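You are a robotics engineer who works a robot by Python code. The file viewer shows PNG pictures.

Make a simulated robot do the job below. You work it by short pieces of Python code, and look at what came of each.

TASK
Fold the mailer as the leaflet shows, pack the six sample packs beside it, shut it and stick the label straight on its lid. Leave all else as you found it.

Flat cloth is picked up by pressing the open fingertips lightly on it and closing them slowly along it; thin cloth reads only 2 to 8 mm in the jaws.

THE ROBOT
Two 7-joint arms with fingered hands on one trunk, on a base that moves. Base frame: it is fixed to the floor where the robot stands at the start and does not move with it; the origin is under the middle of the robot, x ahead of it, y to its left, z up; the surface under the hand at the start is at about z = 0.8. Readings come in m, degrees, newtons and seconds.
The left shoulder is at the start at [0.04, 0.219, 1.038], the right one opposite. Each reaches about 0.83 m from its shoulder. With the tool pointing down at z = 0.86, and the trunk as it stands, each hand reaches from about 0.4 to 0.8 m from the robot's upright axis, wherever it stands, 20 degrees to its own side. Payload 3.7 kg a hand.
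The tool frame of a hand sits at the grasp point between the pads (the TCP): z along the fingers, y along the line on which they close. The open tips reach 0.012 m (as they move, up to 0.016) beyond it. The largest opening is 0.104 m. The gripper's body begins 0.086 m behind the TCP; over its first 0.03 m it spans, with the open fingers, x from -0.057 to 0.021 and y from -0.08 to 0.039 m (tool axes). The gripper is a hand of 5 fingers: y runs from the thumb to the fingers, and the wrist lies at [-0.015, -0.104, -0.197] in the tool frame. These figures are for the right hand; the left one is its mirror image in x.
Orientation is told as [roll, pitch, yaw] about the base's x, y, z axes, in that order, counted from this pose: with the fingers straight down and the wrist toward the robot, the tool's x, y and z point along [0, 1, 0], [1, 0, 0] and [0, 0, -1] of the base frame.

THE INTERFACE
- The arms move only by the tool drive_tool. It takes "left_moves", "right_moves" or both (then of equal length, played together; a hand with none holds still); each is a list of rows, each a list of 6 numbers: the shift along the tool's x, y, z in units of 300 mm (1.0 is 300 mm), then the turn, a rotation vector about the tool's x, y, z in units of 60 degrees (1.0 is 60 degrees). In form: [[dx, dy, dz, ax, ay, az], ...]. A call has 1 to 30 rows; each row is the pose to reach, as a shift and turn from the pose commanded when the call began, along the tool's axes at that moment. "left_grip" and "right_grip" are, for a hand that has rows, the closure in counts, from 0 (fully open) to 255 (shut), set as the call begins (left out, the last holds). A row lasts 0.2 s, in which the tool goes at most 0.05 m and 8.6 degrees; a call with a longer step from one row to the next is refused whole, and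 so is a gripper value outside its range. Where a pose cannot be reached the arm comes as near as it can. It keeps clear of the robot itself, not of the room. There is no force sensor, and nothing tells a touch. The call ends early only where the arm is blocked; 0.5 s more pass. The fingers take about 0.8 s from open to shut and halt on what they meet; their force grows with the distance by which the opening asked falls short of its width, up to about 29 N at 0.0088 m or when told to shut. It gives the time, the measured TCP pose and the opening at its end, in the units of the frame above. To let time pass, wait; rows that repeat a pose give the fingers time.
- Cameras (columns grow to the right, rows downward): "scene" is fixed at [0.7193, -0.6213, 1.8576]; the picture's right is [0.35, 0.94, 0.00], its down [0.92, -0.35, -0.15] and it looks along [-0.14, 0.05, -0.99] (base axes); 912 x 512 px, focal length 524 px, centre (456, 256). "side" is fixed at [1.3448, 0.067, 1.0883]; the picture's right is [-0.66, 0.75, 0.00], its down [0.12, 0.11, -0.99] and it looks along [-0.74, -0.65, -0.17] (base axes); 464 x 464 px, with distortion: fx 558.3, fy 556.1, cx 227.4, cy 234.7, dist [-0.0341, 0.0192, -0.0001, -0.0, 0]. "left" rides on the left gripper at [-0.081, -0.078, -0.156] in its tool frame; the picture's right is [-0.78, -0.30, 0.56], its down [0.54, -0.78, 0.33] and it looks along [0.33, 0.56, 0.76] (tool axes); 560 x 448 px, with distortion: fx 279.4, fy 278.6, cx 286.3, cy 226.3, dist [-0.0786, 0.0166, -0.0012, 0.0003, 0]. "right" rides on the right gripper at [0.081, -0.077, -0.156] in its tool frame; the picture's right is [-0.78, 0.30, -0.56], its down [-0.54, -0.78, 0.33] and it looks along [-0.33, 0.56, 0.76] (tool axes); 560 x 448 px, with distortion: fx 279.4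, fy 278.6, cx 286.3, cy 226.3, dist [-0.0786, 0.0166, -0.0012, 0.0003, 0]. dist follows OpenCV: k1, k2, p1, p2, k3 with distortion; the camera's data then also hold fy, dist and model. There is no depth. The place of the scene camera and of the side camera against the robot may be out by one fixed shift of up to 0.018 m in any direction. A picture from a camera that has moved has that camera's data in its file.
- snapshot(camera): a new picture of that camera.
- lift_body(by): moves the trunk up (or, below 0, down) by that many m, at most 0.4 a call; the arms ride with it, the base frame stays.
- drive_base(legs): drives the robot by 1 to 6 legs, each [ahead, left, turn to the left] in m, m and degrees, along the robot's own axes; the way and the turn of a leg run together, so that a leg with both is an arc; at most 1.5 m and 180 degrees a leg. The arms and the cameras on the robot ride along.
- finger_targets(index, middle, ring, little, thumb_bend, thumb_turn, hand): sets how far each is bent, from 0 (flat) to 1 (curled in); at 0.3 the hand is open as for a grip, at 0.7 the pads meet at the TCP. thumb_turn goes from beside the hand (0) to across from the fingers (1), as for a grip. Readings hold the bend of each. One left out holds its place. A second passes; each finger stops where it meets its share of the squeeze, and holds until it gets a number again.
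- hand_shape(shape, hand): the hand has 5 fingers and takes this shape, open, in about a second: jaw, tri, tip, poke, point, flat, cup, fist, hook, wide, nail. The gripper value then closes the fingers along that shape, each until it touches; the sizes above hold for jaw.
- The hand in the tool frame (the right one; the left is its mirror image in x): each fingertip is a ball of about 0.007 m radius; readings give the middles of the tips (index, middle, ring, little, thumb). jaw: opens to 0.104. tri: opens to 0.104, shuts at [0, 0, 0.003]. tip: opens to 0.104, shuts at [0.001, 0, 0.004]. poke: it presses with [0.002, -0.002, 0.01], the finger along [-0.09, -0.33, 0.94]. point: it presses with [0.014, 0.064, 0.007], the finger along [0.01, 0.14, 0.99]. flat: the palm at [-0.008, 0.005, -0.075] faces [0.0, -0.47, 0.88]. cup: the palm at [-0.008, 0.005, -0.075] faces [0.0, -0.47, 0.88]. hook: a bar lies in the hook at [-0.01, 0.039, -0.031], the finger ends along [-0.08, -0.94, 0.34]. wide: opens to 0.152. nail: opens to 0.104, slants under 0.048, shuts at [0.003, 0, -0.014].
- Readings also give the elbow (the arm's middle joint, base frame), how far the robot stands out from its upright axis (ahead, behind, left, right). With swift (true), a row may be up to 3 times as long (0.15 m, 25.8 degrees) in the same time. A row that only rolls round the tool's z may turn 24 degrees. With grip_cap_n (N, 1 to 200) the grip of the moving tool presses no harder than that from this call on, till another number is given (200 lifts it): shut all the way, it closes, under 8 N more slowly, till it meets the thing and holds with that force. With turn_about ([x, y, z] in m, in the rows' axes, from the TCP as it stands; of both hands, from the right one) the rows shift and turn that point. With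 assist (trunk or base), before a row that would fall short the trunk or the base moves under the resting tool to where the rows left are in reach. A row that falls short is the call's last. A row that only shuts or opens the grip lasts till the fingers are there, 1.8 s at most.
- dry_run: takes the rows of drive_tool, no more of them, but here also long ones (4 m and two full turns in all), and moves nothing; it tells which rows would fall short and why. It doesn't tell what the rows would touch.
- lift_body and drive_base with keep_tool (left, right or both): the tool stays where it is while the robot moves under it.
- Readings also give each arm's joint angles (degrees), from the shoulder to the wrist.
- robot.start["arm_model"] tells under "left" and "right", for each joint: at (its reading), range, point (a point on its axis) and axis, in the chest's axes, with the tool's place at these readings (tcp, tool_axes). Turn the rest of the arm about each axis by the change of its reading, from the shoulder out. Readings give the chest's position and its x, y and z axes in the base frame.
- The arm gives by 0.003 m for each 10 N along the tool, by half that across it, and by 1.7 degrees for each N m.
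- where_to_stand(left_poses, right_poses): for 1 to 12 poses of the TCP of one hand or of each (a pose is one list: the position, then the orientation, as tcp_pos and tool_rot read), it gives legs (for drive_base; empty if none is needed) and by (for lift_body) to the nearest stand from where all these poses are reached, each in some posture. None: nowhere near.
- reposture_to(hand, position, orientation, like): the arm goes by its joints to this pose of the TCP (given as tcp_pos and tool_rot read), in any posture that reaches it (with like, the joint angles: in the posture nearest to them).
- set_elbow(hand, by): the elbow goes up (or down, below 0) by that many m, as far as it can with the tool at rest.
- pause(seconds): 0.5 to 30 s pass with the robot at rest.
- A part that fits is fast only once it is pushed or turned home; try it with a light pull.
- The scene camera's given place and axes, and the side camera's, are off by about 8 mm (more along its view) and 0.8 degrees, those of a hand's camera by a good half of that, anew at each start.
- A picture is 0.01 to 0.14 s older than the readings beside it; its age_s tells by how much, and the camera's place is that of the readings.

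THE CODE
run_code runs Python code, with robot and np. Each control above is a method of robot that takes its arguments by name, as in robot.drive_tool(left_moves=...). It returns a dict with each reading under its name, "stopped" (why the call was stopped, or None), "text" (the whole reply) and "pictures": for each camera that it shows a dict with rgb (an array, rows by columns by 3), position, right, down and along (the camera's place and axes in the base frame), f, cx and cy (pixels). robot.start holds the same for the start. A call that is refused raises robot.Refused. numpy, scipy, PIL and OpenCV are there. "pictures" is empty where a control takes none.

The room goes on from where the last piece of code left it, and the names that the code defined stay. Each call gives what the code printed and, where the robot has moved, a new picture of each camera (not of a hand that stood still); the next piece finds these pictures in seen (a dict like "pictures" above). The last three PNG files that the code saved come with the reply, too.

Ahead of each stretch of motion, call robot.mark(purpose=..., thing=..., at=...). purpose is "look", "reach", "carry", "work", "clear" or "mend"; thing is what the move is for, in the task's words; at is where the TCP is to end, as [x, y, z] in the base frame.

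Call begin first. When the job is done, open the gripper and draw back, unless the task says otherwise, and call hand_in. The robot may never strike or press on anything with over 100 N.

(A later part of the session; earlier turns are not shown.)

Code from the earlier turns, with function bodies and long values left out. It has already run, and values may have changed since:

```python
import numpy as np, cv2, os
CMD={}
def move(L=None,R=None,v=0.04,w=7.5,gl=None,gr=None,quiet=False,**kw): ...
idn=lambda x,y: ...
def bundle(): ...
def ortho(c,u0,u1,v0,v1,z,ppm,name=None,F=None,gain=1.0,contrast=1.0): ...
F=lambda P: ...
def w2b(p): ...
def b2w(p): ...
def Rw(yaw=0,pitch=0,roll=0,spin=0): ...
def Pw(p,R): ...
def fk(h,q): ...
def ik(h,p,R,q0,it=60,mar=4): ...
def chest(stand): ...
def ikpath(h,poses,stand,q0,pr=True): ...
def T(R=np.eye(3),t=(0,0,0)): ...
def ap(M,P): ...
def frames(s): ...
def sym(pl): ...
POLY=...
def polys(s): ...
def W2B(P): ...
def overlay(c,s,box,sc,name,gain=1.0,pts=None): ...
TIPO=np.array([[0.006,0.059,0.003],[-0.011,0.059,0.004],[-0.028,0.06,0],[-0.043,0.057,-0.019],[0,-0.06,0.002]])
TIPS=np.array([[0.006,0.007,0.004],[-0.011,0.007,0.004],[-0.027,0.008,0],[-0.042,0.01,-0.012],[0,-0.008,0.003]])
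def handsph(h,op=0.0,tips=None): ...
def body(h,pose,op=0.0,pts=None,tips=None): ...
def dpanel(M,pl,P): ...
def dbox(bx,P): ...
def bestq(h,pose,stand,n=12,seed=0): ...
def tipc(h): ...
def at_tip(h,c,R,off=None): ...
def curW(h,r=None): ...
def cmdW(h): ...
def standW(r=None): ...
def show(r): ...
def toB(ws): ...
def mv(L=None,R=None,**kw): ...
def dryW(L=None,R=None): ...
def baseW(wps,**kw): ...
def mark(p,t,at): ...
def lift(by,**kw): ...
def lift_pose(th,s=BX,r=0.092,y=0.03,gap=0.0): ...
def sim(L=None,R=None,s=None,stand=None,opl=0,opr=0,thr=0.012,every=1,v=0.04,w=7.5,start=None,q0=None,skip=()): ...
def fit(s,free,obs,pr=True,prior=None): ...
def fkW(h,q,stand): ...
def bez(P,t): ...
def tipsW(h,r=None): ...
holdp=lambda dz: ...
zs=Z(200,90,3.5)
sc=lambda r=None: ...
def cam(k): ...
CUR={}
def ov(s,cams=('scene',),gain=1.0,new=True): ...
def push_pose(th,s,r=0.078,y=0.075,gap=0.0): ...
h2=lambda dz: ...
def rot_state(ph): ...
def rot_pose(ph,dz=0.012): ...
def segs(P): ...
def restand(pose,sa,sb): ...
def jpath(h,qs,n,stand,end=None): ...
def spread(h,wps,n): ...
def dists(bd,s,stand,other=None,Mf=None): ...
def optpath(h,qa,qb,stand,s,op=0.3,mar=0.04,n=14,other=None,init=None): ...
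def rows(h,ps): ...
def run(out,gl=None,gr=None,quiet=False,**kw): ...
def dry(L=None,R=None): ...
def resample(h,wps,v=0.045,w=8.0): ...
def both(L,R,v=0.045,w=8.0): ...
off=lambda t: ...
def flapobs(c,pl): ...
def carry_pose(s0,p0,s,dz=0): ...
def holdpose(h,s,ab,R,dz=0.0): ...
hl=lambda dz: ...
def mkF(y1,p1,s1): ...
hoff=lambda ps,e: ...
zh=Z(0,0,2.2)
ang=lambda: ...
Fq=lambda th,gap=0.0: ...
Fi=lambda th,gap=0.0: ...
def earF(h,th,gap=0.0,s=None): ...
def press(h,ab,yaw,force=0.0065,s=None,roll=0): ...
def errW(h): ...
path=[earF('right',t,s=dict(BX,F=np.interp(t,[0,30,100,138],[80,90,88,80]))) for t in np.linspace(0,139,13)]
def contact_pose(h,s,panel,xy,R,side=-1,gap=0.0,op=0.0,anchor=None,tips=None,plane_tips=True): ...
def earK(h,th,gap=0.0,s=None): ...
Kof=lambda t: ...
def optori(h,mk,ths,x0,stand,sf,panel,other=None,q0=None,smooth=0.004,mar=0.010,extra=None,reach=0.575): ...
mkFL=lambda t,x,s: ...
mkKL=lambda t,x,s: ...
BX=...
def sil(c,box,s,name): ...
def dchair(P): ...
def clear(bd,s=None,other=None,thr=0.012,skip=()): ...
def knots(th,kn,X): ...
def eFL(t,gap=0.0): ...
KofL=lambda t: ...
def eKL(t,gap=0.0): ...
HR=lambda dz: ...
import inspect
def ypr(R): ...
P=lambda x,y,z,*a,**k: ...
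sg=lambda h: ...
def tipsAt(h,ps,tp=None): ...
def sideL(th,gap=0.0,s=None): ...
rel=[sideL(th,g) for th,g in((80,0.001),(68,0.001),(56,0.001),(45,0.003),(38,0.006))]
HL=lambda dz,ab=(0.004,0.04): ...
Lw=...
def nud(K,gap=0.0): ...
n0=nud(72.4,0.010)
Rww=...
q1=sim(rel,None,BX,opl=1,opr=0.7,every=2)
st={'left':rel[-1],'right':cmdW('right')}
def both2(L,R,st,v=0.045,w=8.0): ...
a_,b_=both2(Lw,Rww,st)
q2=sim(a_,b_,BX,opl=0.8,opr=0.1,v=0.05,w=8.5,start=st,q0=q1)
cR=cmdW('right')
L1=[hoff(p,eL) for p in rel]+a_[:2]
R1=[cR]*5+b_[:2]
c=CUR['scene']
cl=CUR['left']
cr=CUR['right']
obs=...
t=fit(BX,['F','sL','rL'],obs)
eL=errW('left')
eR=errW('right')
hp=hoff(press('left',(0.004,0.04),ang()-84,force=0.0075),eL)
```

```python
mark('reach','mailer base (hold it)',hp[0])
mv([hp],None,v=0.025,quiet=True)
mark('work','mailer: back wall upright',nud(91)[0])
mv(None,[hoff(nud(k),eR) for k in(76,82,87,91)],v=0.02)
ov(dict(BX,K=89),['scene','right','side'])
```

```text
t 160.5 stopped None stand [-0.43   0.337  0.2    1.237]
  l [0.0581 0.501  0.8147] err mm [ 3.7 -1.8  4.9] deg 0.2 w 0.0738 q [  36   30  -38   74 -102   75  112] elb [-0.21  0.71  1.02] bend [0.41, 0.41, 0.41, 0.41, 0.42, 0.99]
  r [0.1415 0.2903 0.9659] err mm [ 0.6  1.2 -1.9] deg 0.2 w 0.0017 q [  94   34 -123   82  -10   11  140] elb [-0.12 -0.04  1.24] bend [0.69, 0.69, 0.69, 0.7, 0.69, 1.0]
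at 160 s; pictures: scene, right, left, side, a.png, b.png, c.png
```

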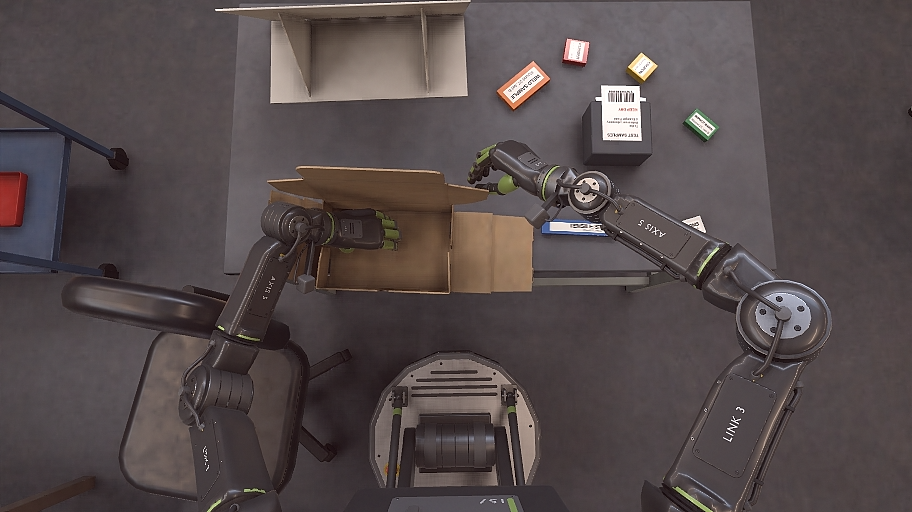

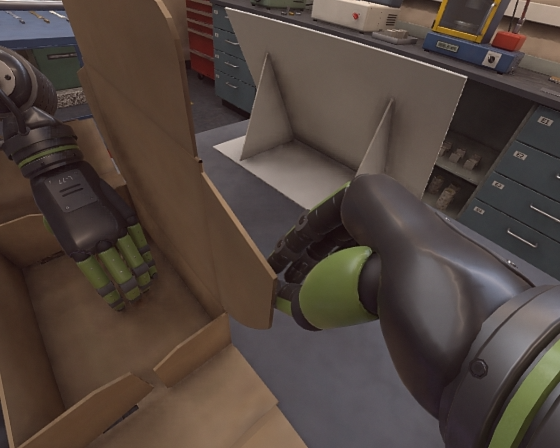

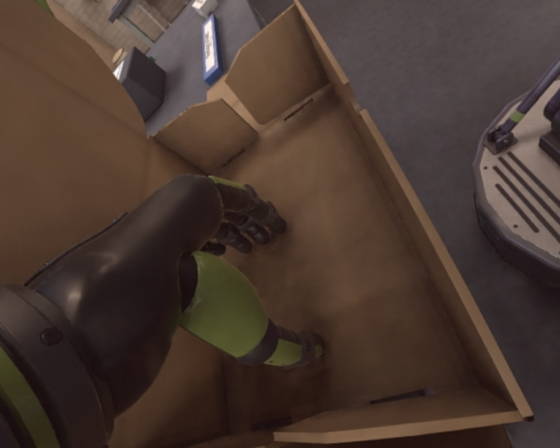

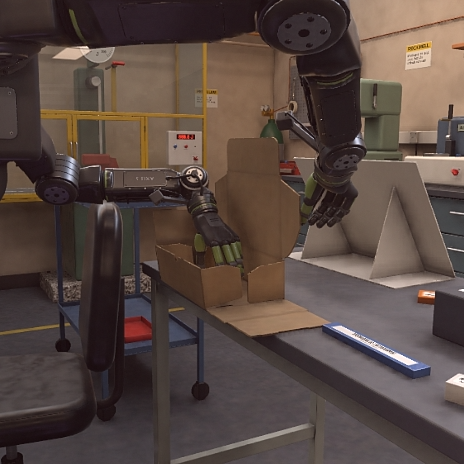

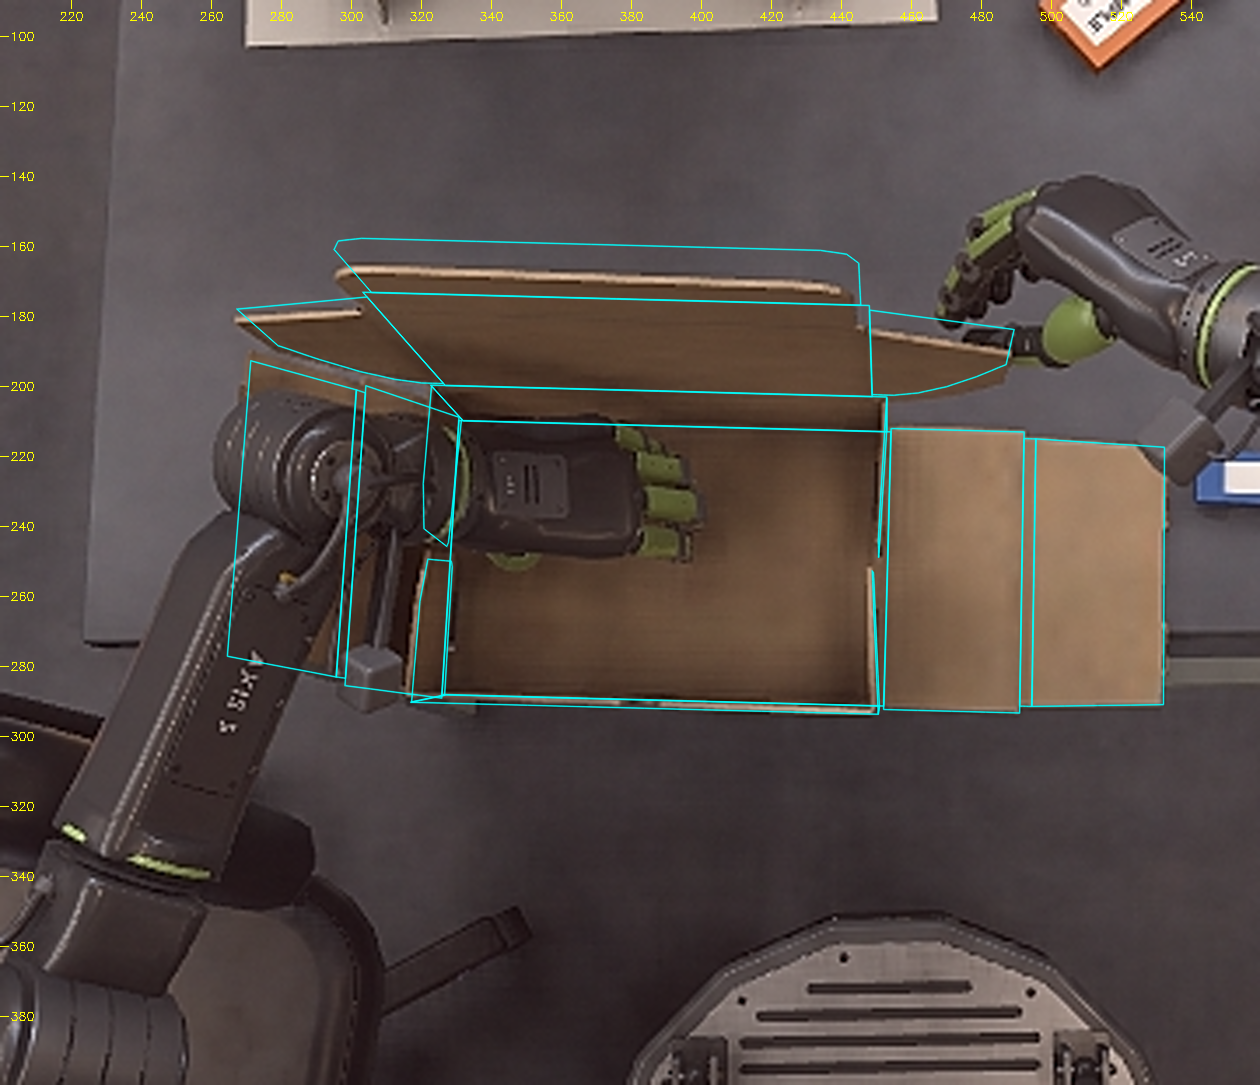

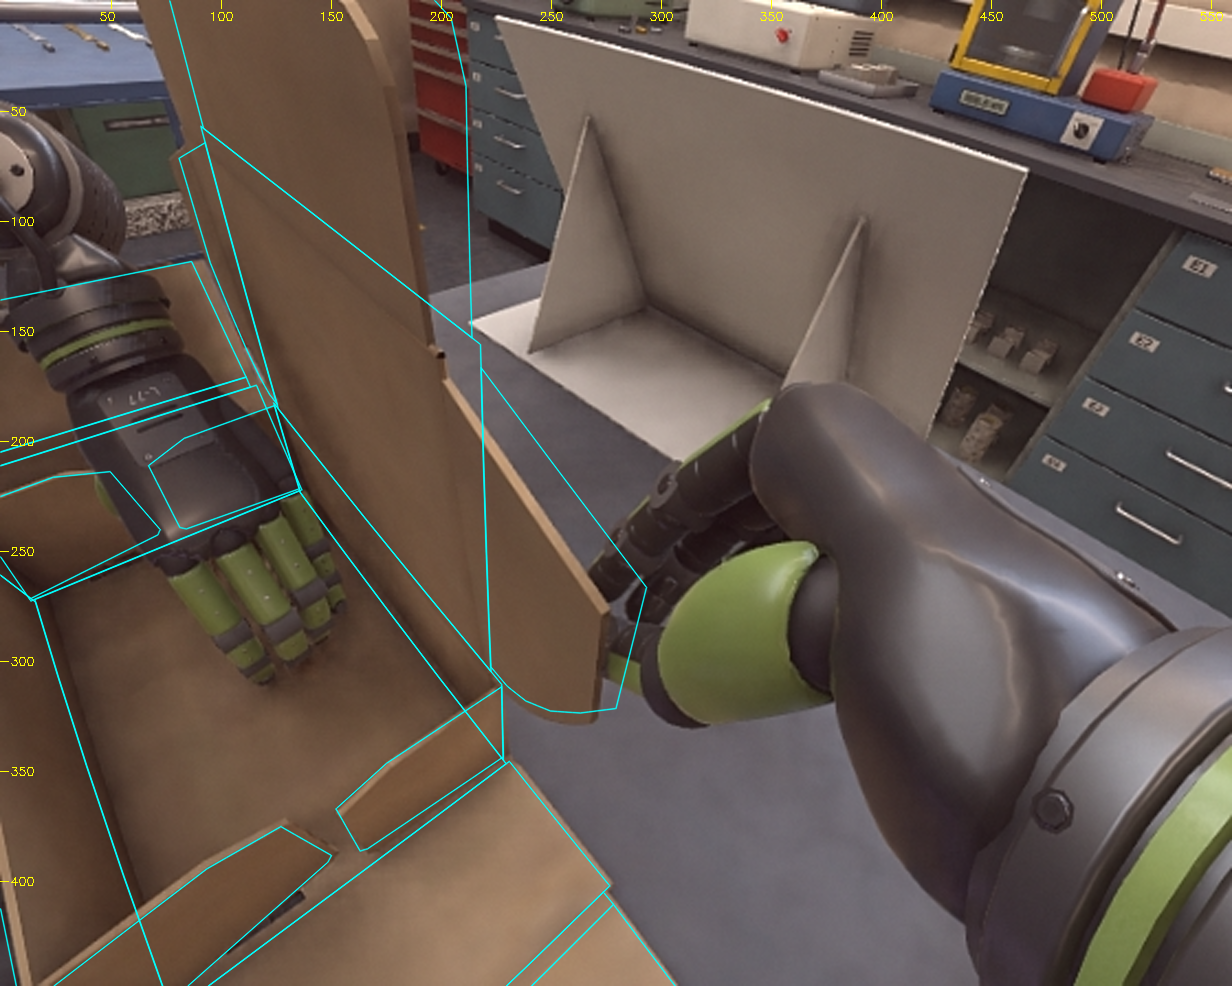

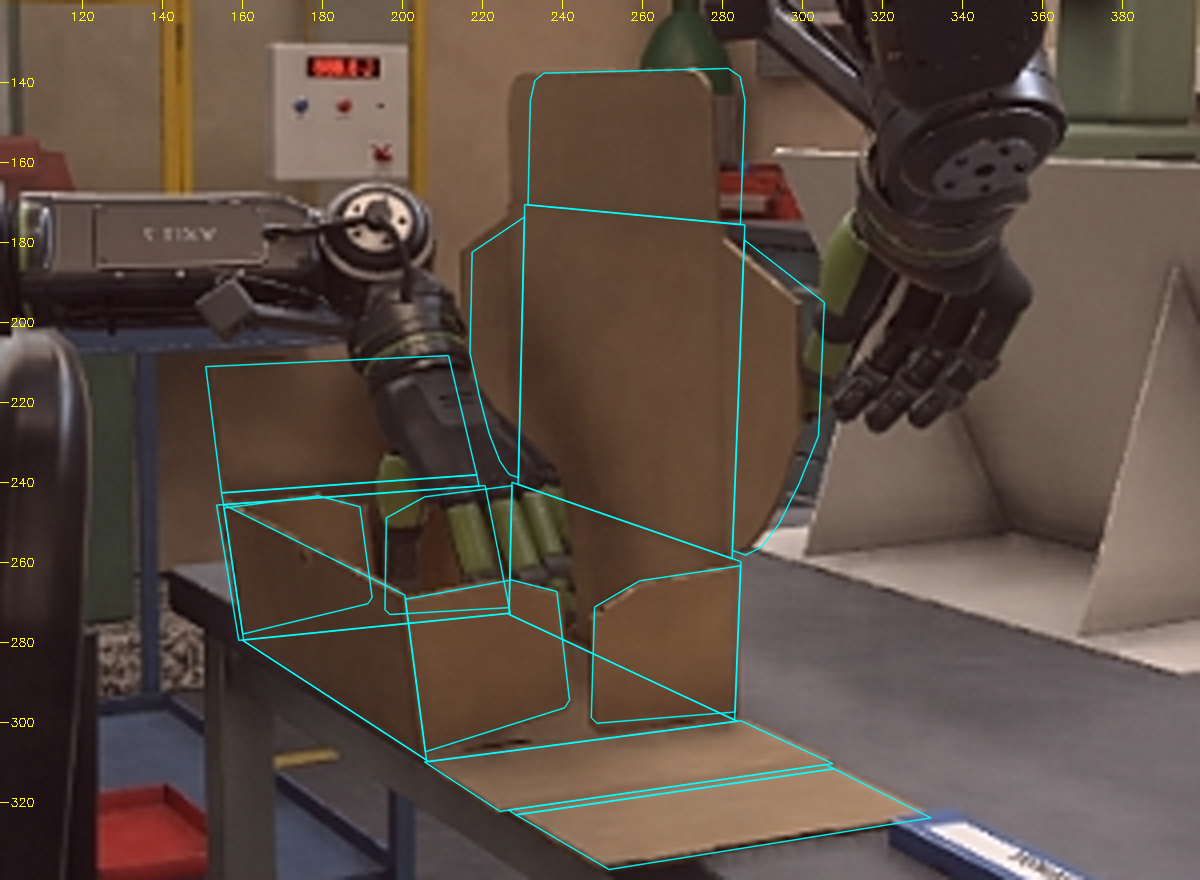

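```python
BX.update(K=86,lid=2,sL=62)
TP1=np.array(TIPO,float);TP1[4]=TIPS[4]
def body1(h,pose,op=0.0,pts=None,tips=None,_b=body): return _b(h,pose,op,pts,tips if tips is not None else TOVR.get(h))
if 'body0' not in globals(): body0=body
TOVR={}
def body(h,pose,op=0.0,pts=None,tips=None): return body0(h,pose,op,pts,tips if tips is not None else TOVR.get(h))
KN=np.array([# s r i  y  yaw pitch roll
 [0,0,0,-0.056,12,55,0],[12,5,4,-0.056,18,54,0],[25,12,10,-0.055,32,52,0],[40,16,14,-0.050,48,48,0],[60,16,14,-0.042,64,42,0],[80,16,14,-0.034,78,35,0],
 [90,24,18,-0.028,86,28,0],[90,40,30,-0.024,88,20,0],[90,55,38,-0.022,88,14,0],[90,70,42,-0.022,88,10,0]],float)
def kn_(u,K=None):
    K=KN if K is None else K
    return np.array([np.interp(u,np.arange(len(K)),K[:,j]) for j in range(K.shape[1])])
def stR(u,n='R',K=None):
    k=kn_(u,K);return dict(BX,**{'s'+n:k[0],'r'+n:k[1],'i'+n:k[2]})
def rollR(u,gap=0.0,d=0.046):
    k=kn_(u);return contact_pose('right',stR(u),'iR',(d,k[3]),Rw(yaw=ang()+k[4],pitch=k[5],roll=k[6]),tips=TP1,anchor=TP1[:2].mean(0),gap=gap)
for u in range(10):
    ps=rollR(u);print(u,ps[0].round(3),tipsAt('right',ps,TP1).round(3).tolist())
r0=rollR(0,0.008)
cR=cmdW('right')
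go=[(cR[0]+[0.014,-0.018,-0.002],cR[1]),(cR[0]+[0.008,-0.05,-0.006],cR[1]),P(0.06,0.205,0.92,22,24,18),P(-0.06,0.195,0.86,14,40,6),P(-0.105,0.19,0.79,10,52,0),(r0[0]+[-0.04,-0.006,0.0],r0[1])]
q1=sim(None,go,BX,opl=0.7,every=2)
TOVR['right']=TP1
q2=sim(None,[r0]+[rollR(u) for u in np.arange(0.5,9.01,0.5)],lambda u:stR(max(0,u*10-1)),opl=0.7,start={'left':cmdW('left'),'right':go[-1]},q0=q1,v=0.03,skip=('iR',))
TOVR.clear()
```

```text
0 [-0.053  0.203  0.736] [[-0.019, 0.215, 0.782], [-0.015, 0.198, 0.782], [-0.015, 0.181, 0.785], [-0.029, 0.163, 0.793], [-0.055, 0.202, 0.727]]
1 [-0.054  0.197  0.776] [[-0.02, 0.212, 0.822], [-0.014, 0.196, 0.821], [-0.012, 0.179, 0.824], [-0.025, 0.16, 0.833], [-0.056, 0.196, 0.767]]
2 [-0.05   0.201  0.821] [[-0.02, 0.226, 0.866], [-0.011, 0.211, 0.865], [-0.005, 0.195, 0.869], [-0.012, 0.174, 0.878], [-0.053, 0.2, 0.813]]
3 [-0.04   0.217  0.858] [[-0.016, 0.251, 0.9], [-0.003, 0.24, 0.9], [0.008, 0.226, 0.903], [0.007, 0.204, 0.914], [-0.043, 0.215, 0.851]]
4 [-0.024  0.245  0.889] [[-0.007, 0.289, 0.926], [0.008, 0.281, 0.925], [0.022, 0.271, 0.929], [0.028, 0.251, 0.941], [-0.026, 0.242, 0.881]]
5 [-0.005  0.283  0.905] [[0.002, 0.333, 0.936], [0.019, 0.329, 0.935], [0.035, 0.323, 0.939], [0.046, 0.307, 0.953], [-0.006, 0.278, 0.898]]
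6 [0.009 0.311 0.905] [[0.009, 0.365, 0.93], [0.026, 0.364, 0.929], [0.043, 0.361, 0.933], [0.057, 0.347, 0.948], [0.009, 0.305, 0.898]]
7 [0.016 0.325 0.896] [[0.014, 0.382, 0.913], [0.031, 0.381, 0.912], [0.048, 0.379, 0.916], [0.062, 0.369, 0.933], [0.015, 0.318, 0.89]]
8 [0.018 0.332 0.901] [[0.016, 0.39, 0.913], [0.033, 0.389, 0.912], [0.05, 0.388, 0.916], [0.065, 0.379, 0.934], [0.017, 0.325, 0.896]]
9 [0.018 0.343 0.902] [[0.017, 0.402, 0.909], [0.034, 0.401, 0.908], [0.051, 0.4, 0.912], [0.065, 0.393, 0.93], [0.018, 0.336, 0.897]]
0 r [0.155 0.271 0.966] [  92   35 -121   78   -9   15  137] dR/tip:9
2 r [0.119 0.228 0.948] [  90   46 -121   92  -13    4  131] 
4 r [0.06  0.205 0.92 ] [  79   58 -115  111  -22  -20  121] 
6 r [0.   0.2  0.89] [  58   61 -108  122  -41  -42  120] 
8 r [-0.06   0.195  0.86 ] [  38   58 -106  123  -61  -63  119] 
10 r [-0.09   0.192  0.813] [  24   50 -103  110  -76  -76  123] 
12 r [-0.099  0.193  0.759] [ 15  41 -98  92 -85 -82 130] 
13 r [-0.093  0.197  0.727] [ 14  35 -97  81 -87 -82 136] 
0 r [-0.073  0.2    0.727] [ 15  35 -95  80 -87 -79 136] 
1 r [-0.053  0.203  0.727] [ 16  34 -94  78 -86 -77 137] table/tip:8
2 r [-0.054  0.201  0.742] [ 17  37 -93  83 -87 -75 135] table/tip:7
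3 r [-0.054  0.198  0.757] [ 17  40 -93  88 -87 -73 134] table/tip:7
4 r [-0.054  0.197  0.776] [ 18  44 -93  93 -88 -70 133] 
5 r [-0.052  0.196  0.799] [ 22  50 -94  99 -90 -63 135] 
6 r [-0.05   0.201  0.821] [ 26  55 -95 103 -93 -56 138] 
7 r [-0.048  0.205  0.831] [ 29  57 -95 105 -94 -51 141] 
8 r [-0.046  0.208  0.841] [ 32  59 -96 107 -96 -46 144] 
9 r [-0.043  0.213  0.85 ] [  37   60 -100  107  -98  -43  147] 
10 r [-0.04   0.217  0.858] [  45   60 -106  108 -100  -41  152] 
11 r [-0.036  0.223  0.867] [  53   60 -111  108 -101  -38  156] 
12 r [-0.033  0.23   0.875] [  61   59 -118  108 -103  -36  160] 
13 r [-0.028  0.238  0.882] [  69   57 -124  108 -105  -35  165] 
14 r [-0.024  0.245  0.889] [  81   51 -137  107 -103  -38  168] ERR0.004 
15 r [-0.019  0.254  0.894] [  88   46 -143  106 -102  -40  168] ERR0.017 
16 r [-0.015  0.263  0.899] [  91   44 -143  106 -104  -38  168] ERR0.039 
17 r [-0.01   0.273  0.902] [  94   40 -143  104 -106  -37  168] ERR0.062 
18 r [-0.005  0.283  0.905] [  97   36 -143  103 -107  -37  168] ERR0.087 
19 r [0.002 0.297 0.906] [ 100   31 -143  102 -107  -36  168] ERR0.114 
20 r [0.009 0.311 0.905] [ 104   25 -143  100 -107  -35  168] ERR0.143 
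21 r [0.012 0.319 0.901] [ 105   22 -143  100 -105  -32  168] ERR0.148 
22 r [0.016 0.325 0.896] [ 107   18 -143  100 -104  -29  168] ERR0.155 sR/tip:11 rR/tip:11
23 r [0.017 0.327 0.898] [ 108   16 -143  101 -102  -26  168] ERR0.155 sR/tip:11 rR/tip:11
24 r [0.018 0.332 0.901] [ 110   14 -143  101 -100  -23  168] ERR0.153 sR/tip:10 rR/tip:10
25 r [0.018 0.337 0.902] [ 111   13 -143  102  -98  -20  168] ERR0.146 sR/tip:8 rR/tip:8
26 r [0.018 0.343 0.902] [ 111   11 -143  101  -96  -17  168] ERR0.136 eFR/tip:10 sR/tip:6 rR/tip:5
at 160 s; pictures: none, as the robot has not moved
```

```python
def cpose(h,s,panel,xy,R,tips,gap=0.0,side=-1,anchor=None):
    "like contact_pose, but only the four fingertips see the panel as a plane"
    M=frames(s)[panel];S_,tag=handsph(h,0,tips);tp=np.array(tips)*sg(h);an=tp[:2].mean(0) if anchor is None else np.array(anchor)
    rel=(S_[:,:3]-an)@R.T;idx=np.arange(len(tag));fm=(idx<44)&(tag!='palm');tm=(tag=='tip')&(idx<44)
    def g(d):
        P_=ap(M,[xy[0],xy[1],side*d])[0]+rel;x=dpanel(M,POLY[panel],P_)-S_[:,3]
        x[tm]=(side*((P_[tm]-M[:3,3])@M[:3,2])-0.001-S_[tm,3]);return x[fm].min()-gap
    d=0.08
    for i in range(60):
        x=g(d)
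        if x<2e-4: break
        d-=x
    return (ap(M,[xy[0],xy[1],side*d])[0]-R@an,R)
def rollR(u,gap=0.0,d=0.046):
    k=kn_(u);return cpose('right',stR(u),'iR',(d,k[3]),Rw(yaw=ang()+k[4],pitch=k[5],roll=k[6]),TP1,gap=gap)
r0=rollR(0,0.008);pre=(r0[0]+[-0.04,-0.006,0.0],r0[1])
stn=standW()
(qp,e,_),=ikpath('right',[pre],stn,np.array([25,35,-110,78,94,77,-35.]))
go=[(cR[0]+[0.014,-0.018,-0.002],cR[1]),(cR[0]+[0.006,-0.05,-0.004],Rw(34,18,28)),P(0.08,0.22,0.945,42,32,16),P(0.0,0.21,0.91,40,46,6),P(-0.075,0.20,0.85,28,54,0),P(-0.108,0.195,0.785,16,55,0),pre]
q1=sim(None,go,BX,opl=0.7,every=1)
TOVR['right']=TP1
q2=sim(None,[r0]+[rollR(u) for u in np.arange(0.5,9.01,0.5)],lambda u:stR(max(0,u*10-1)),opl=0.7,start={'left':cmdW('left'),'right':go[-1]},q0=q1,v=0.03,skip=('iR',),every=2)
TOVR.clear()
for u in (7,8,9):
    ps=rollR(u);print(u,ps[0].round(3),tipsAt('right',ps,TP1).round(3).tolist())
```

```text
[-0.093  0.197  0.727] err 0.000 [  18   35 -104   81   97   86  -44] elb [-0.31 -0.05  0.98] wr [-0.31  0.14  0.75]
0 r [0.155 0.271 0.966] [  92   35 -121   78   -9   15  137] dR/tip:9
1 r [0.151 0.255 0.965] [  89   39 -117   79  -12   17  132] 
2 r [0.147 0.239 0.964] [  86   42 -112   79  -14   20  127] 
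3 r [0.125 0.233 0.958] [  81   48 -107   87  -17   15  120] 
4 r [0.102 0.226 0.951] [ 73  53 -99  93 -19  12 111] 
5 r [0.08  0.22  0.945] [ 62  57 -89  98 -20  10 102] 
6 r [0.053 0.217 0.933] [ 43  60 -72 105 -21   6  92] 
7 r [0.027 0.213 0.922] [ 20  58 -51 110 -23   4  82] 
8 r [0.   0.21 0.91] [  0  51 -33 112 -27   7  72] 
9 r [-0.025  0.207  0.89 ] [-15  42 -22 114 -31   8  64] 
10 r [-0.05   0.203  0.87 ] [-25  30 -13 113 -35  13  55] 
11 r [-0.075  0.2    0.85 ] [-33  17  -6 111 -36  22  46] 
12 r [-0.092  0.198  0.818] [-36   7  -2 105 -36  28  37] 
13 r [-0.108  0.195  0.785] [-37  -2   2  98 -33  35  28] 
14 r [-0.101  0.196  0.756] [-33  -5   3  90 -29  39  21] 
15 r [-0.093  0.197  0.727] [-29  -7   3  81 -24  42  15] 
0 r [-0.073  0.2    0.727] [-26  -6   2  80 -22  40  13] 
2 r [-0.054  0.201  0.742] [-25  -2  -1  83 -19  35  14] table/tip:7
4 r [-0.054  0.197  0.776] [-28   4  -5  93 -20  27  19] 
6 r [-0.05   0.201  0.821] [-25  23 -14 103 -20  19  34] 
8 r [-0.046  0.208  0.841] [-20  34 -20 107 -19  16  41] 
10 r [-0.04   0.217  0.858] [-11  44 -28 108 -18  15  48] 
12 r [-0.033  0.23   0.875] [  2  52 -41 108 -19  15  57] 
14 r [-0.024  0.245  0.889] [ 20  56 -57 107 -22  16  67] 
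16 r [-0.015  0.263  0.899] [ 37  56 -72 105 -27  19  77] 
18 r [-0.005  0.283  0.905] [ 50  52 -82 100 -32  23  86] 
20 r [0.009 0.311 0.905] [ 64  44 -92  94 -39  28  97] 
22 r [0.016 0.325 0.896] [  73   38 -101   92  -47   27  109] sR/tip:11 rR/tip:11
24 r [0.018 0.331 0.883] [  78   34 -108   91  -53   25  118] eFR/tip:12 sR/tip:5 rR/tip:6
26 r [0.018 0.33  0.87 ] [  79   32 -111   90  -57   25  124] sR/tip:6
7 [0.016 0.325 0.896] [[0.014, 0.382, 0.913], [0.031, 0.381, 0.912], [0.048, 0.379, 0.916], [0.062, 0.369, 0.933], [0.015, 0.318, 0.89]]
8 [0.018 0.331 0.883] [[0.016, 0.389, 0.894], [0.033, 0.388, 0.893], [0.05, 0.387, 0.897], [0.065, 0.378, 0.915], [0.017, 0.324, 0.878]]
9 [0.018 0.33  0.87 ] [[0.016, 0.389, 0.877], [0.033, 0.388, 0.876], [0.05, 0.387, 0.88], [0.065, 0.38, 0.898], [0.017, 0.323, 0.865]]
at 160 s; pictures: none, as the robot has not moved
```

```python
KN=np.array([# s r i  y  yaw pitch roll
 [0,0,0,-0.074,56,52,0],[12,5,4,-0.074,57,52,0],[25,12,10,-0.068,64,50,0],[40,16,14,-0.058,73,47,0],[60,16,14,-0.046,81,42,0],[80,16,14,-0.036,86,35,0],
 [90,24,18,-0.028,88,28,0],[90,40,30,-0.024,88,20,0],[90,55,38,-0.022,88,14,0],[90,70,42,-0.022,88,10,0]],float)
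for u in (0,1,2,3):
    ps=rollR(u,d=0.042);print(u,ps[0].round(3),tipsAt('right',ps,TP1).round(3).tolist())
print(ap(frames(BX)['iR'],[[0.042,-0.0775,0],[0.076,-0.076,0]]))
r0=rollR(0,0.008,d=0.042);pre=(r0[0]+[-0.042,-0.012,0.0],r0[1])
go=[(cR[0]+[0.014,-0.018,-0.002],cR[1]),(cR[0]+[0.006,-0.05,-0.004],Rw(35,15,28)),P(0.07,0.205,0.93,45,28,14),P(-0.03,0.185,0.875,52,42,4),P(-0.095,0.172,0.80,54,50,0),pre]
q1=sim(None,go,BX,opl=0.7,every=1)
TOVR['right']=TP1
q2=sim(None,[r0]+[rollR(u,d=np.interp(u,[0,3],[0.042,0.046])) for u in np.arange(0.5,9.01,0.5)],lambda u:stR(max(0,u*10-1)),opl=0.7,start={'left':cmdW('left'),'right':go[-1]},q0=q1,v=0.03,skip=('iR',),every=2)
TOVR.clear()
print(dryW(None,go+[r0]+[rollR(u) for u in range(1,10)]))
```

```text
0 [-0.06   0.181  0.736] [[-0.042, 0.216, 0.781], [-0.028, 0.206, 0.78], [-0.015, 0.194, 0.783], [-0.013, 0.172, 0.793], [-0.061, 0.179, 0.728]]
1 [-0.059  0.181  0.782] [[-0.042, 0.216, 0.827], [-0.027, 0.207, 0.826], [-0.015, 0.195, 0.829], [-0.013, 0.172, 0.839], [-0.061, 0.179, 0.774]]
2 [-0.05   0.191  0.823] [[-0.036, 0.229, 0.866], [-0.02, 0.221, 0.865], [-0.007, 0.211, 0.869], [-0.001, 0.19, 0.879], [-0.051, 0.188, 0.815]]
3 [-0.034  0.21   0.857] [[-0.025, 0.252, 0.898], [-0.009, 0.247, 0.897], [0.006, 0.24, 0.9], [0.015, 0.22, 0.911], [-0.035, 0.207, 0.849]]
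[[-0.0381  0.2112  0.805 ]
 [-0.038   0.1772  0.805 ]]
0 r [0.155 0.271 0.966] [  92   35 -121   78   -9   15  137] dR/tip:9
1 r [0.151 0.255 0.965] [  91   38 -119   78  -12   19  134] 
2 r [0.147 0.239 0.964] [  89   40 -116   77  -15   23  130] 
3 r [0.121 0.228 0.953] [  85   47 -111   86  -18   17  123] 
4 r [0.096 0.216 0.941] [  78   53 -105   92  -21   14  115] 
5 r [0.07  0.205 0.93 ] [ 67  58 -96  98 -23  12 105] 
6 r [0.037 0.198 0.912] [ 47  62 -78 103 -21  12  90] 
7 r [0.003 0.192 0.893] [ 25  62 -59 105 -17  15  74] 
8 r [-0.03   0.185  0.875] [  6  60 -43 106 -13  20  59] 
9 r [-0.052  0.181  0.85 ] [ -4  56 -36 103 -12  26  51] 
10 r [-0.073  0.176  0.825] [-11  52 -32  98 -11  32  44] 
11 r [-0.095  0.172  0.8  ] [-15  48 -30  93 -11  40  38] 
12 r [-0.098  0.171  0.764] [-13  43 -31  83 -12  46  35] 
13 r [-0.102  0.169  0.727] [-10  37 -33  71 -13  54  32] 
0 r [-0.081  0.175  0.727] [ -6  36 -34  69 -14  53  34] 
2 r [-0.06   0.18   0.745] [ -4  37 -34  72 -14  50  37] table/tip:6
4 r [-0.059  0.18   0.783] [ -6  42 -33  82 -13  44  40] 
6 r [-0.05   0.189  0.825] [  1  49 -39  89 -16  41  49] 
8 r [-0.034  0.209  0.86 ] [ 14  53 -48  92 -23  42  62] 
10 r [-0.015  0.243  0.889] [ 30  52 -59  93 -32  41  77] 
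12 r [0.    0.282 0.904] [ 45  47 -70  93 -43  39  92] 
14 r [0.011 0.311 0.905] [ 55  43 -79  92 -52  36 104] 
16 r [0.016 0.325 0.896] [ 64  39 -89  92 -61  33 117] sR/tip:11 rR/tip:11
18 r [0.018 0.331 0.883] [ 69  36 -96  91 -66  32 126] eFR/tip:12 sR/tip:5 rR/tip:6
20 r [0.018 0.33  0.87 ] [  72   33 -100   90  -69   31  130] sR/tip:6
DRY: every row is in reach
True
at 160 s; pictures: scene, side
```

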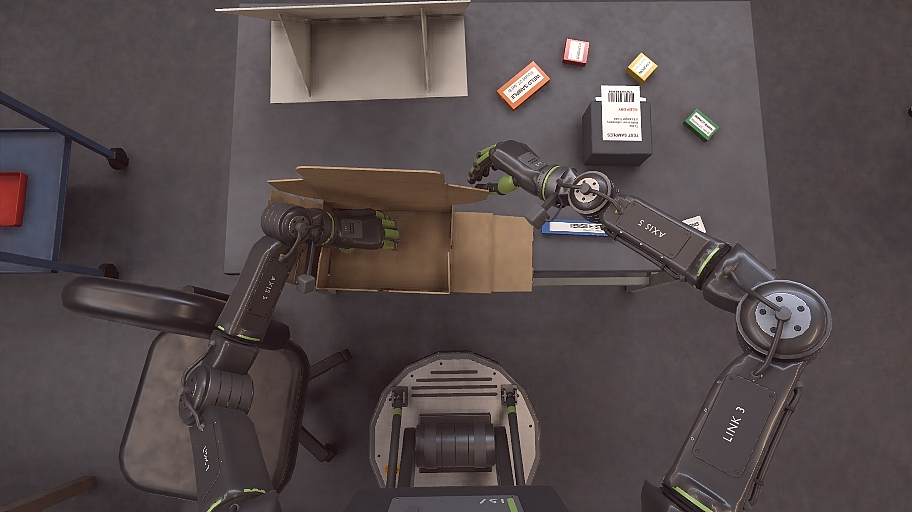

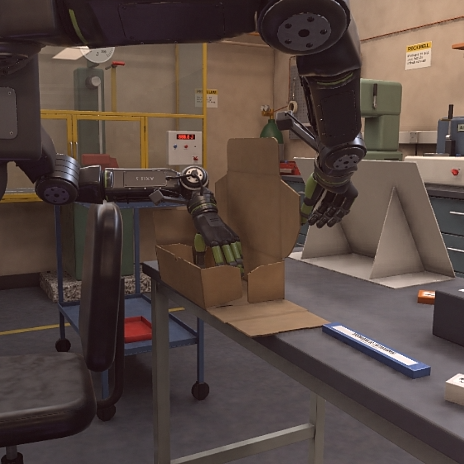

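```python
dd=lambda u:np.interp(u,[0,1,4],[0.032,0.034,0.046])
r0=rollR(0,0.008,d=dd(0));pre=(r0[0]+[-0.038,-0.012,0.0],r0[1]);go[-1]=pre;go[-2]=P(-0.092,0.18,0.80,54,50,0)
mark('reach','mailer: right side wall',r0[0])
mv(None,go,v=0.04,w=8,quiet=True)
r=robot.finger_targets(index=0.3,middle=0.3,ring=0.3,little=0.3,hand='right');show(r)
print(r['right_fingertips'])
ov(BX,['scene','right','left'])
```

```text
t 165.0 stopped None stand [-0.431  0.339  0.2    1.236]
  l [0.0571 0.5017 0.8142] err mm [ 2.7 -1.1  4.4] deg 0.5 w 0.074 q [  36   30  -38   74 -102   76  111] elb [-0.22  0.7   1.02] bend [0.41, 0.41, 0.41, 0.41, 0.42, 0.99]
  r [-0.0974  0.18    0.7236] err mm [-0.1  0.9 -0.1] deg 0.4 w 0.0529 q [ -3  41 -47  71   2  51  24] elb [-0.39 -0.08  0.99] bend [0.3, 0.34, 0.3, 0.35, 0.71, 1.0]
[[0.0062, 0.0587, 0.0024], [-0.0114, 0.0535, 0.006], [-0.0282, 0.0587, 0.0001], [-0.0417, 0.053, -0.0171], [0.0, -0.0088, 0.0033]]
at 165 s; pictures: scene, right, side, a.png, b.png, c.png
```

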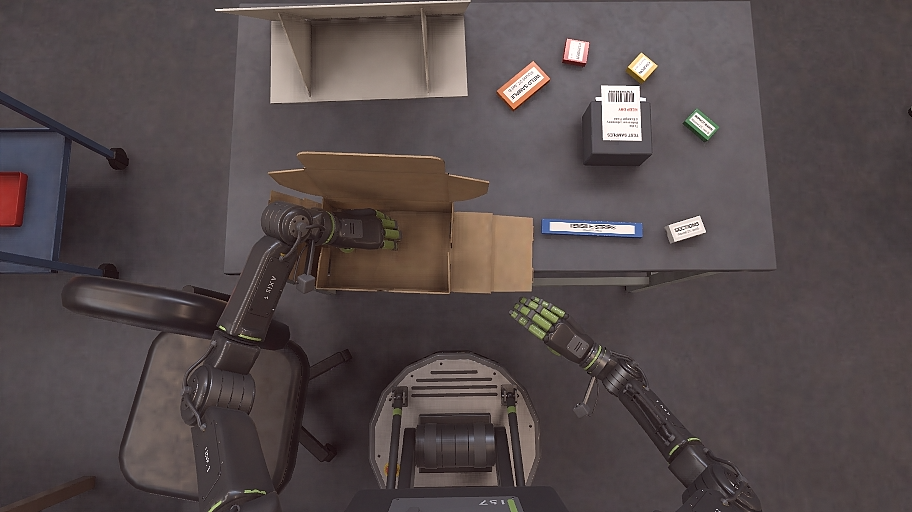

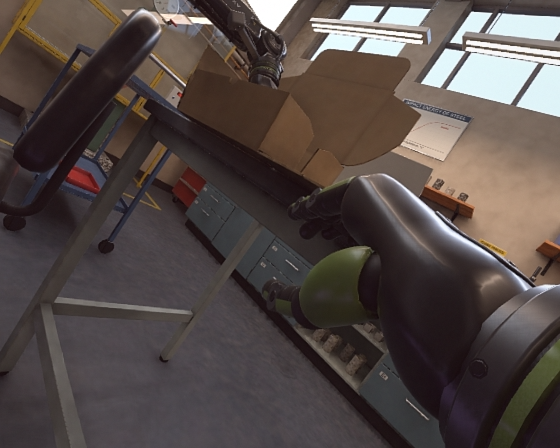

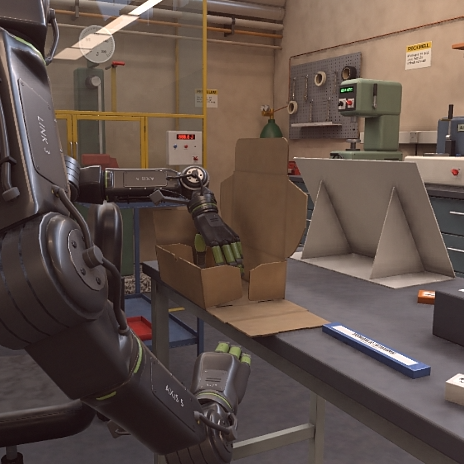

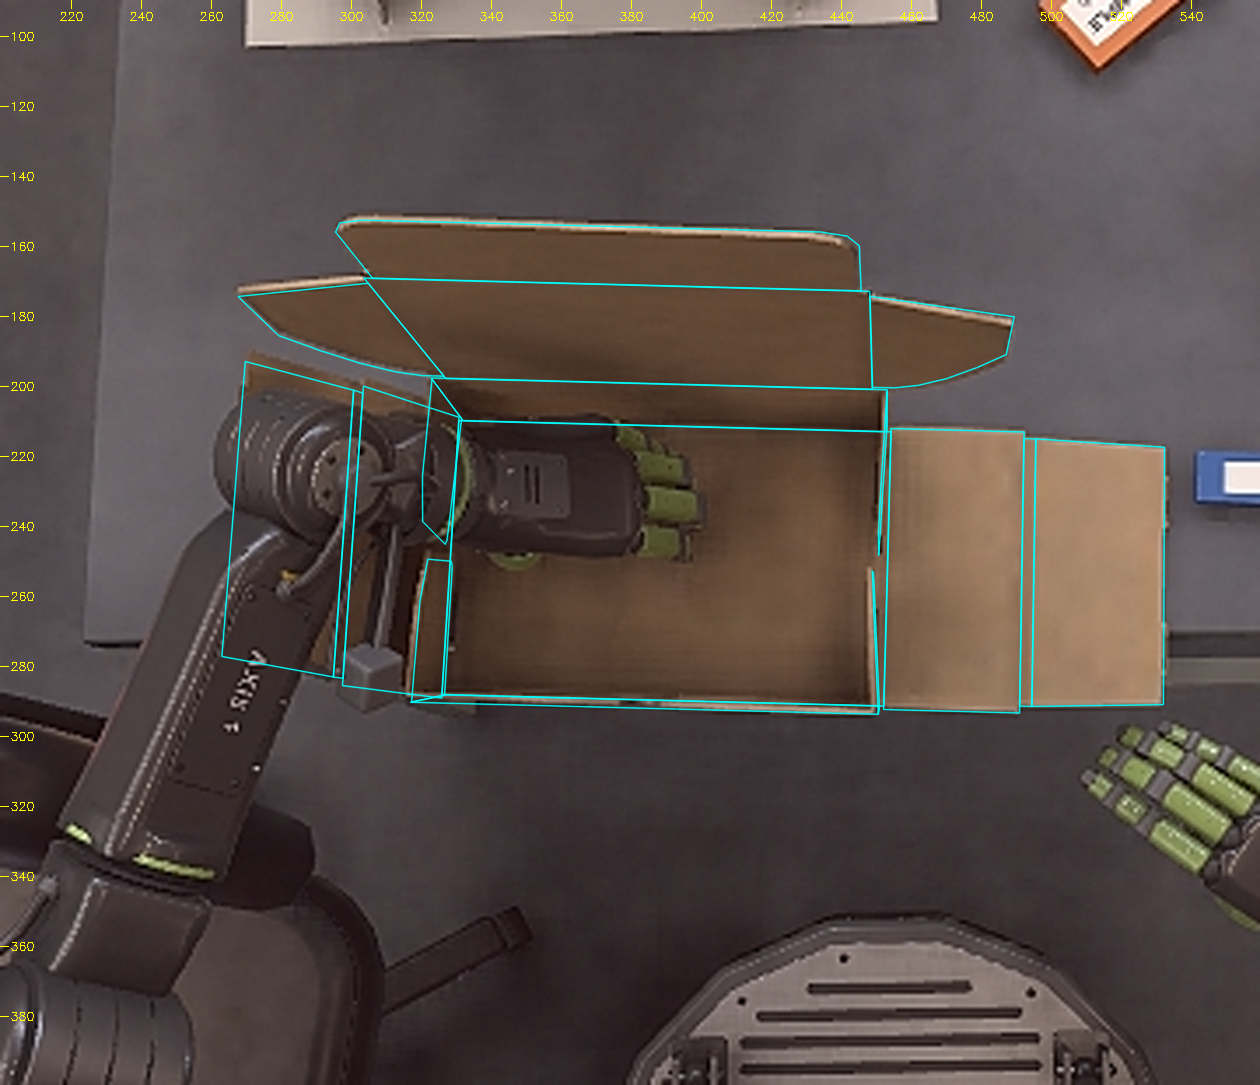

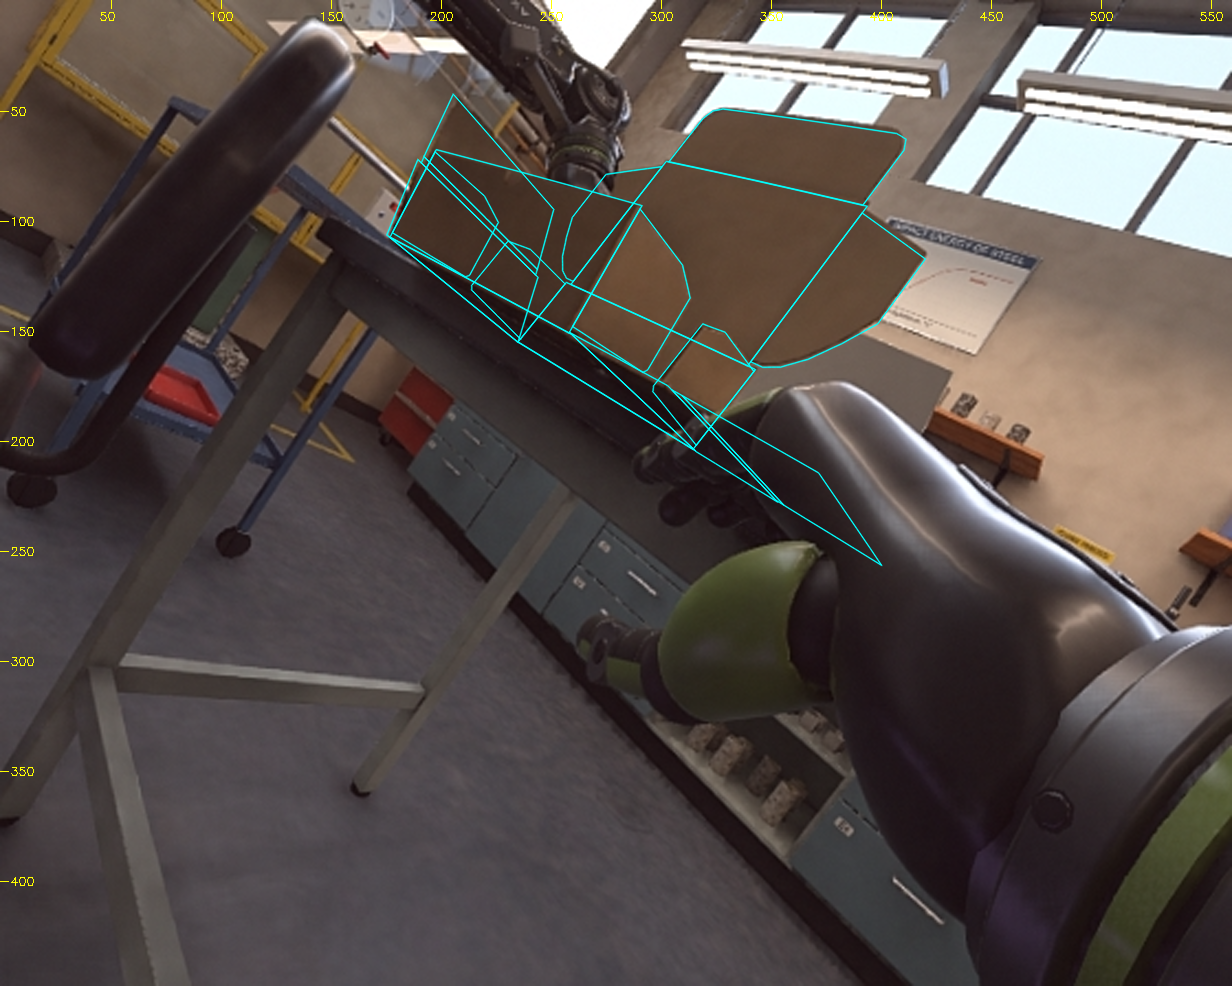

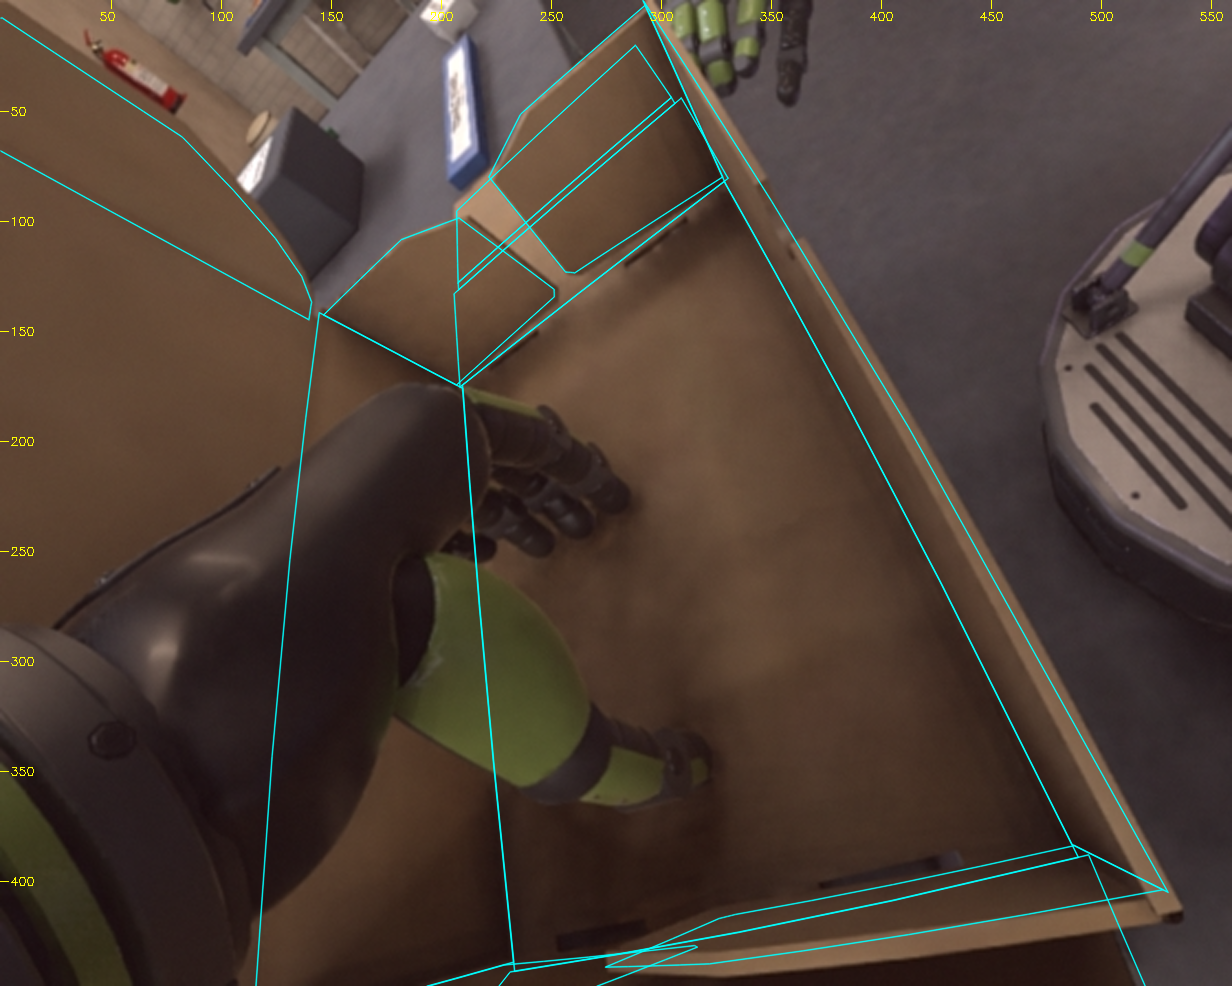

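```python
src=inspect.getsource(move);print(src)
assert 'is not None' in src
eR=errW('right')
path=[r0]+[rollR(u,d=dd(u)) for u in np.arange(0,6.01,0.5)]
mark('work','mailer: right side wall',path[-1][0])
mv(None,[hoff(p,eR) for p in path],v=[0.03]+[0.022]*(len(path)-1),w=6)
ov(stR(6),['scene','right','side'])
print(tipsW('right'))
```

```text
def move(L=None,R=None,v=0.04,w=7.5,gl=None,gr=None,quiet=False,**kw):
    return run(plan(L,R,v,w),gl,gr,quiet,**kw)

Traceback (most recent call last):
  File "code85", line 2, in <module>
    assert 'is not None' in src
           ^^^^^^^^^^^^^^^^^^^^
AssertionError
at 165 s; pictures: none, as the robot has not moved
```

```python
src=inspect.getsource(run);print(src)
assert 'is not None' in src
eR=errW('right')
path=[r0]+[rollR(u,d=dd(u)) for u in np.arange(0,6.01,0.5)]
mark('work','mailer: right side wall',path[-1][0])
mv(None,[hoff(p,eR) for p in path],v=[0.03]+[0.022]*(len(path)-1),w=6)
ov(stR(6),['scene','right','side'])
print(tipsW('right'))
```

```text
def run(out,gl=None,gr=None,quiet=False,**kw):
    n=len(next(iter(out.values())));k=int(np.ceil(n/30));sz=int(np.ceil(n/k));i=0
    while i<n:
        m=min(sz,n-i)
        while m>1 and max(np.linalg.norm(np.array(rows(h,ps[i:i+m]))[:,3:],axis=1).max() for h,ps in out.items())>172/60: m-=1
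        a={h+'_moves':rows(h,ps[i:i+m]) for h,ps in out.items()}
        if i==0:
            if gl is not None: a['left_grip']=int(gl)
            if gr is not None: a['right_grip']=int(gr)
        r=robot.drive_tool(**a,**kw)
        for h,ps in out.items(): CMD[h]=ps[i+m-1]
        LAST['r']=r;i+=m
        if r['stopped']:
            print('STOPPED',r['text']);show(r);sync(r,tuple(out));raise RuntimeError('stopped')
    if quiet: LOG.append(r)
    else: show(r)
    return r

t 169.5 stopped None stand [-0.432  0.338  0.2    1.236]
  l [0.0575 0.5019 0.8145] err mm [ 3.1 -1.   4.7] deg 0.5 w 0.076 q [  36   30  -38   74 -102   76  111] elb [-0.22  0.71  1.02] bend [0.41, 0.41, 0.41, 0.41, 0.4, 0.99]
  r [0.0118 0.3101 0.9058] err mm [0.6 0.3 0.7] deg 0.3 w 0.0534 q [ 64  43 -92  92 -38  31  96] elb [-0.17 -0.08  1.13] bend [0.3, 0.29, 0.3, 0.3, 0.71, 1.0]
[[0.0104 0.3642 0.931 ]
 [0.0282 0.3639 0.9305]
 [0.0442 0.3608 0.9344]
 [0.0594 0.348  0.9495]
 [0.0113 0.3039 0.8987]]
at 170 s; pictures: scene, right, side, a.png, b.png, c.png
```

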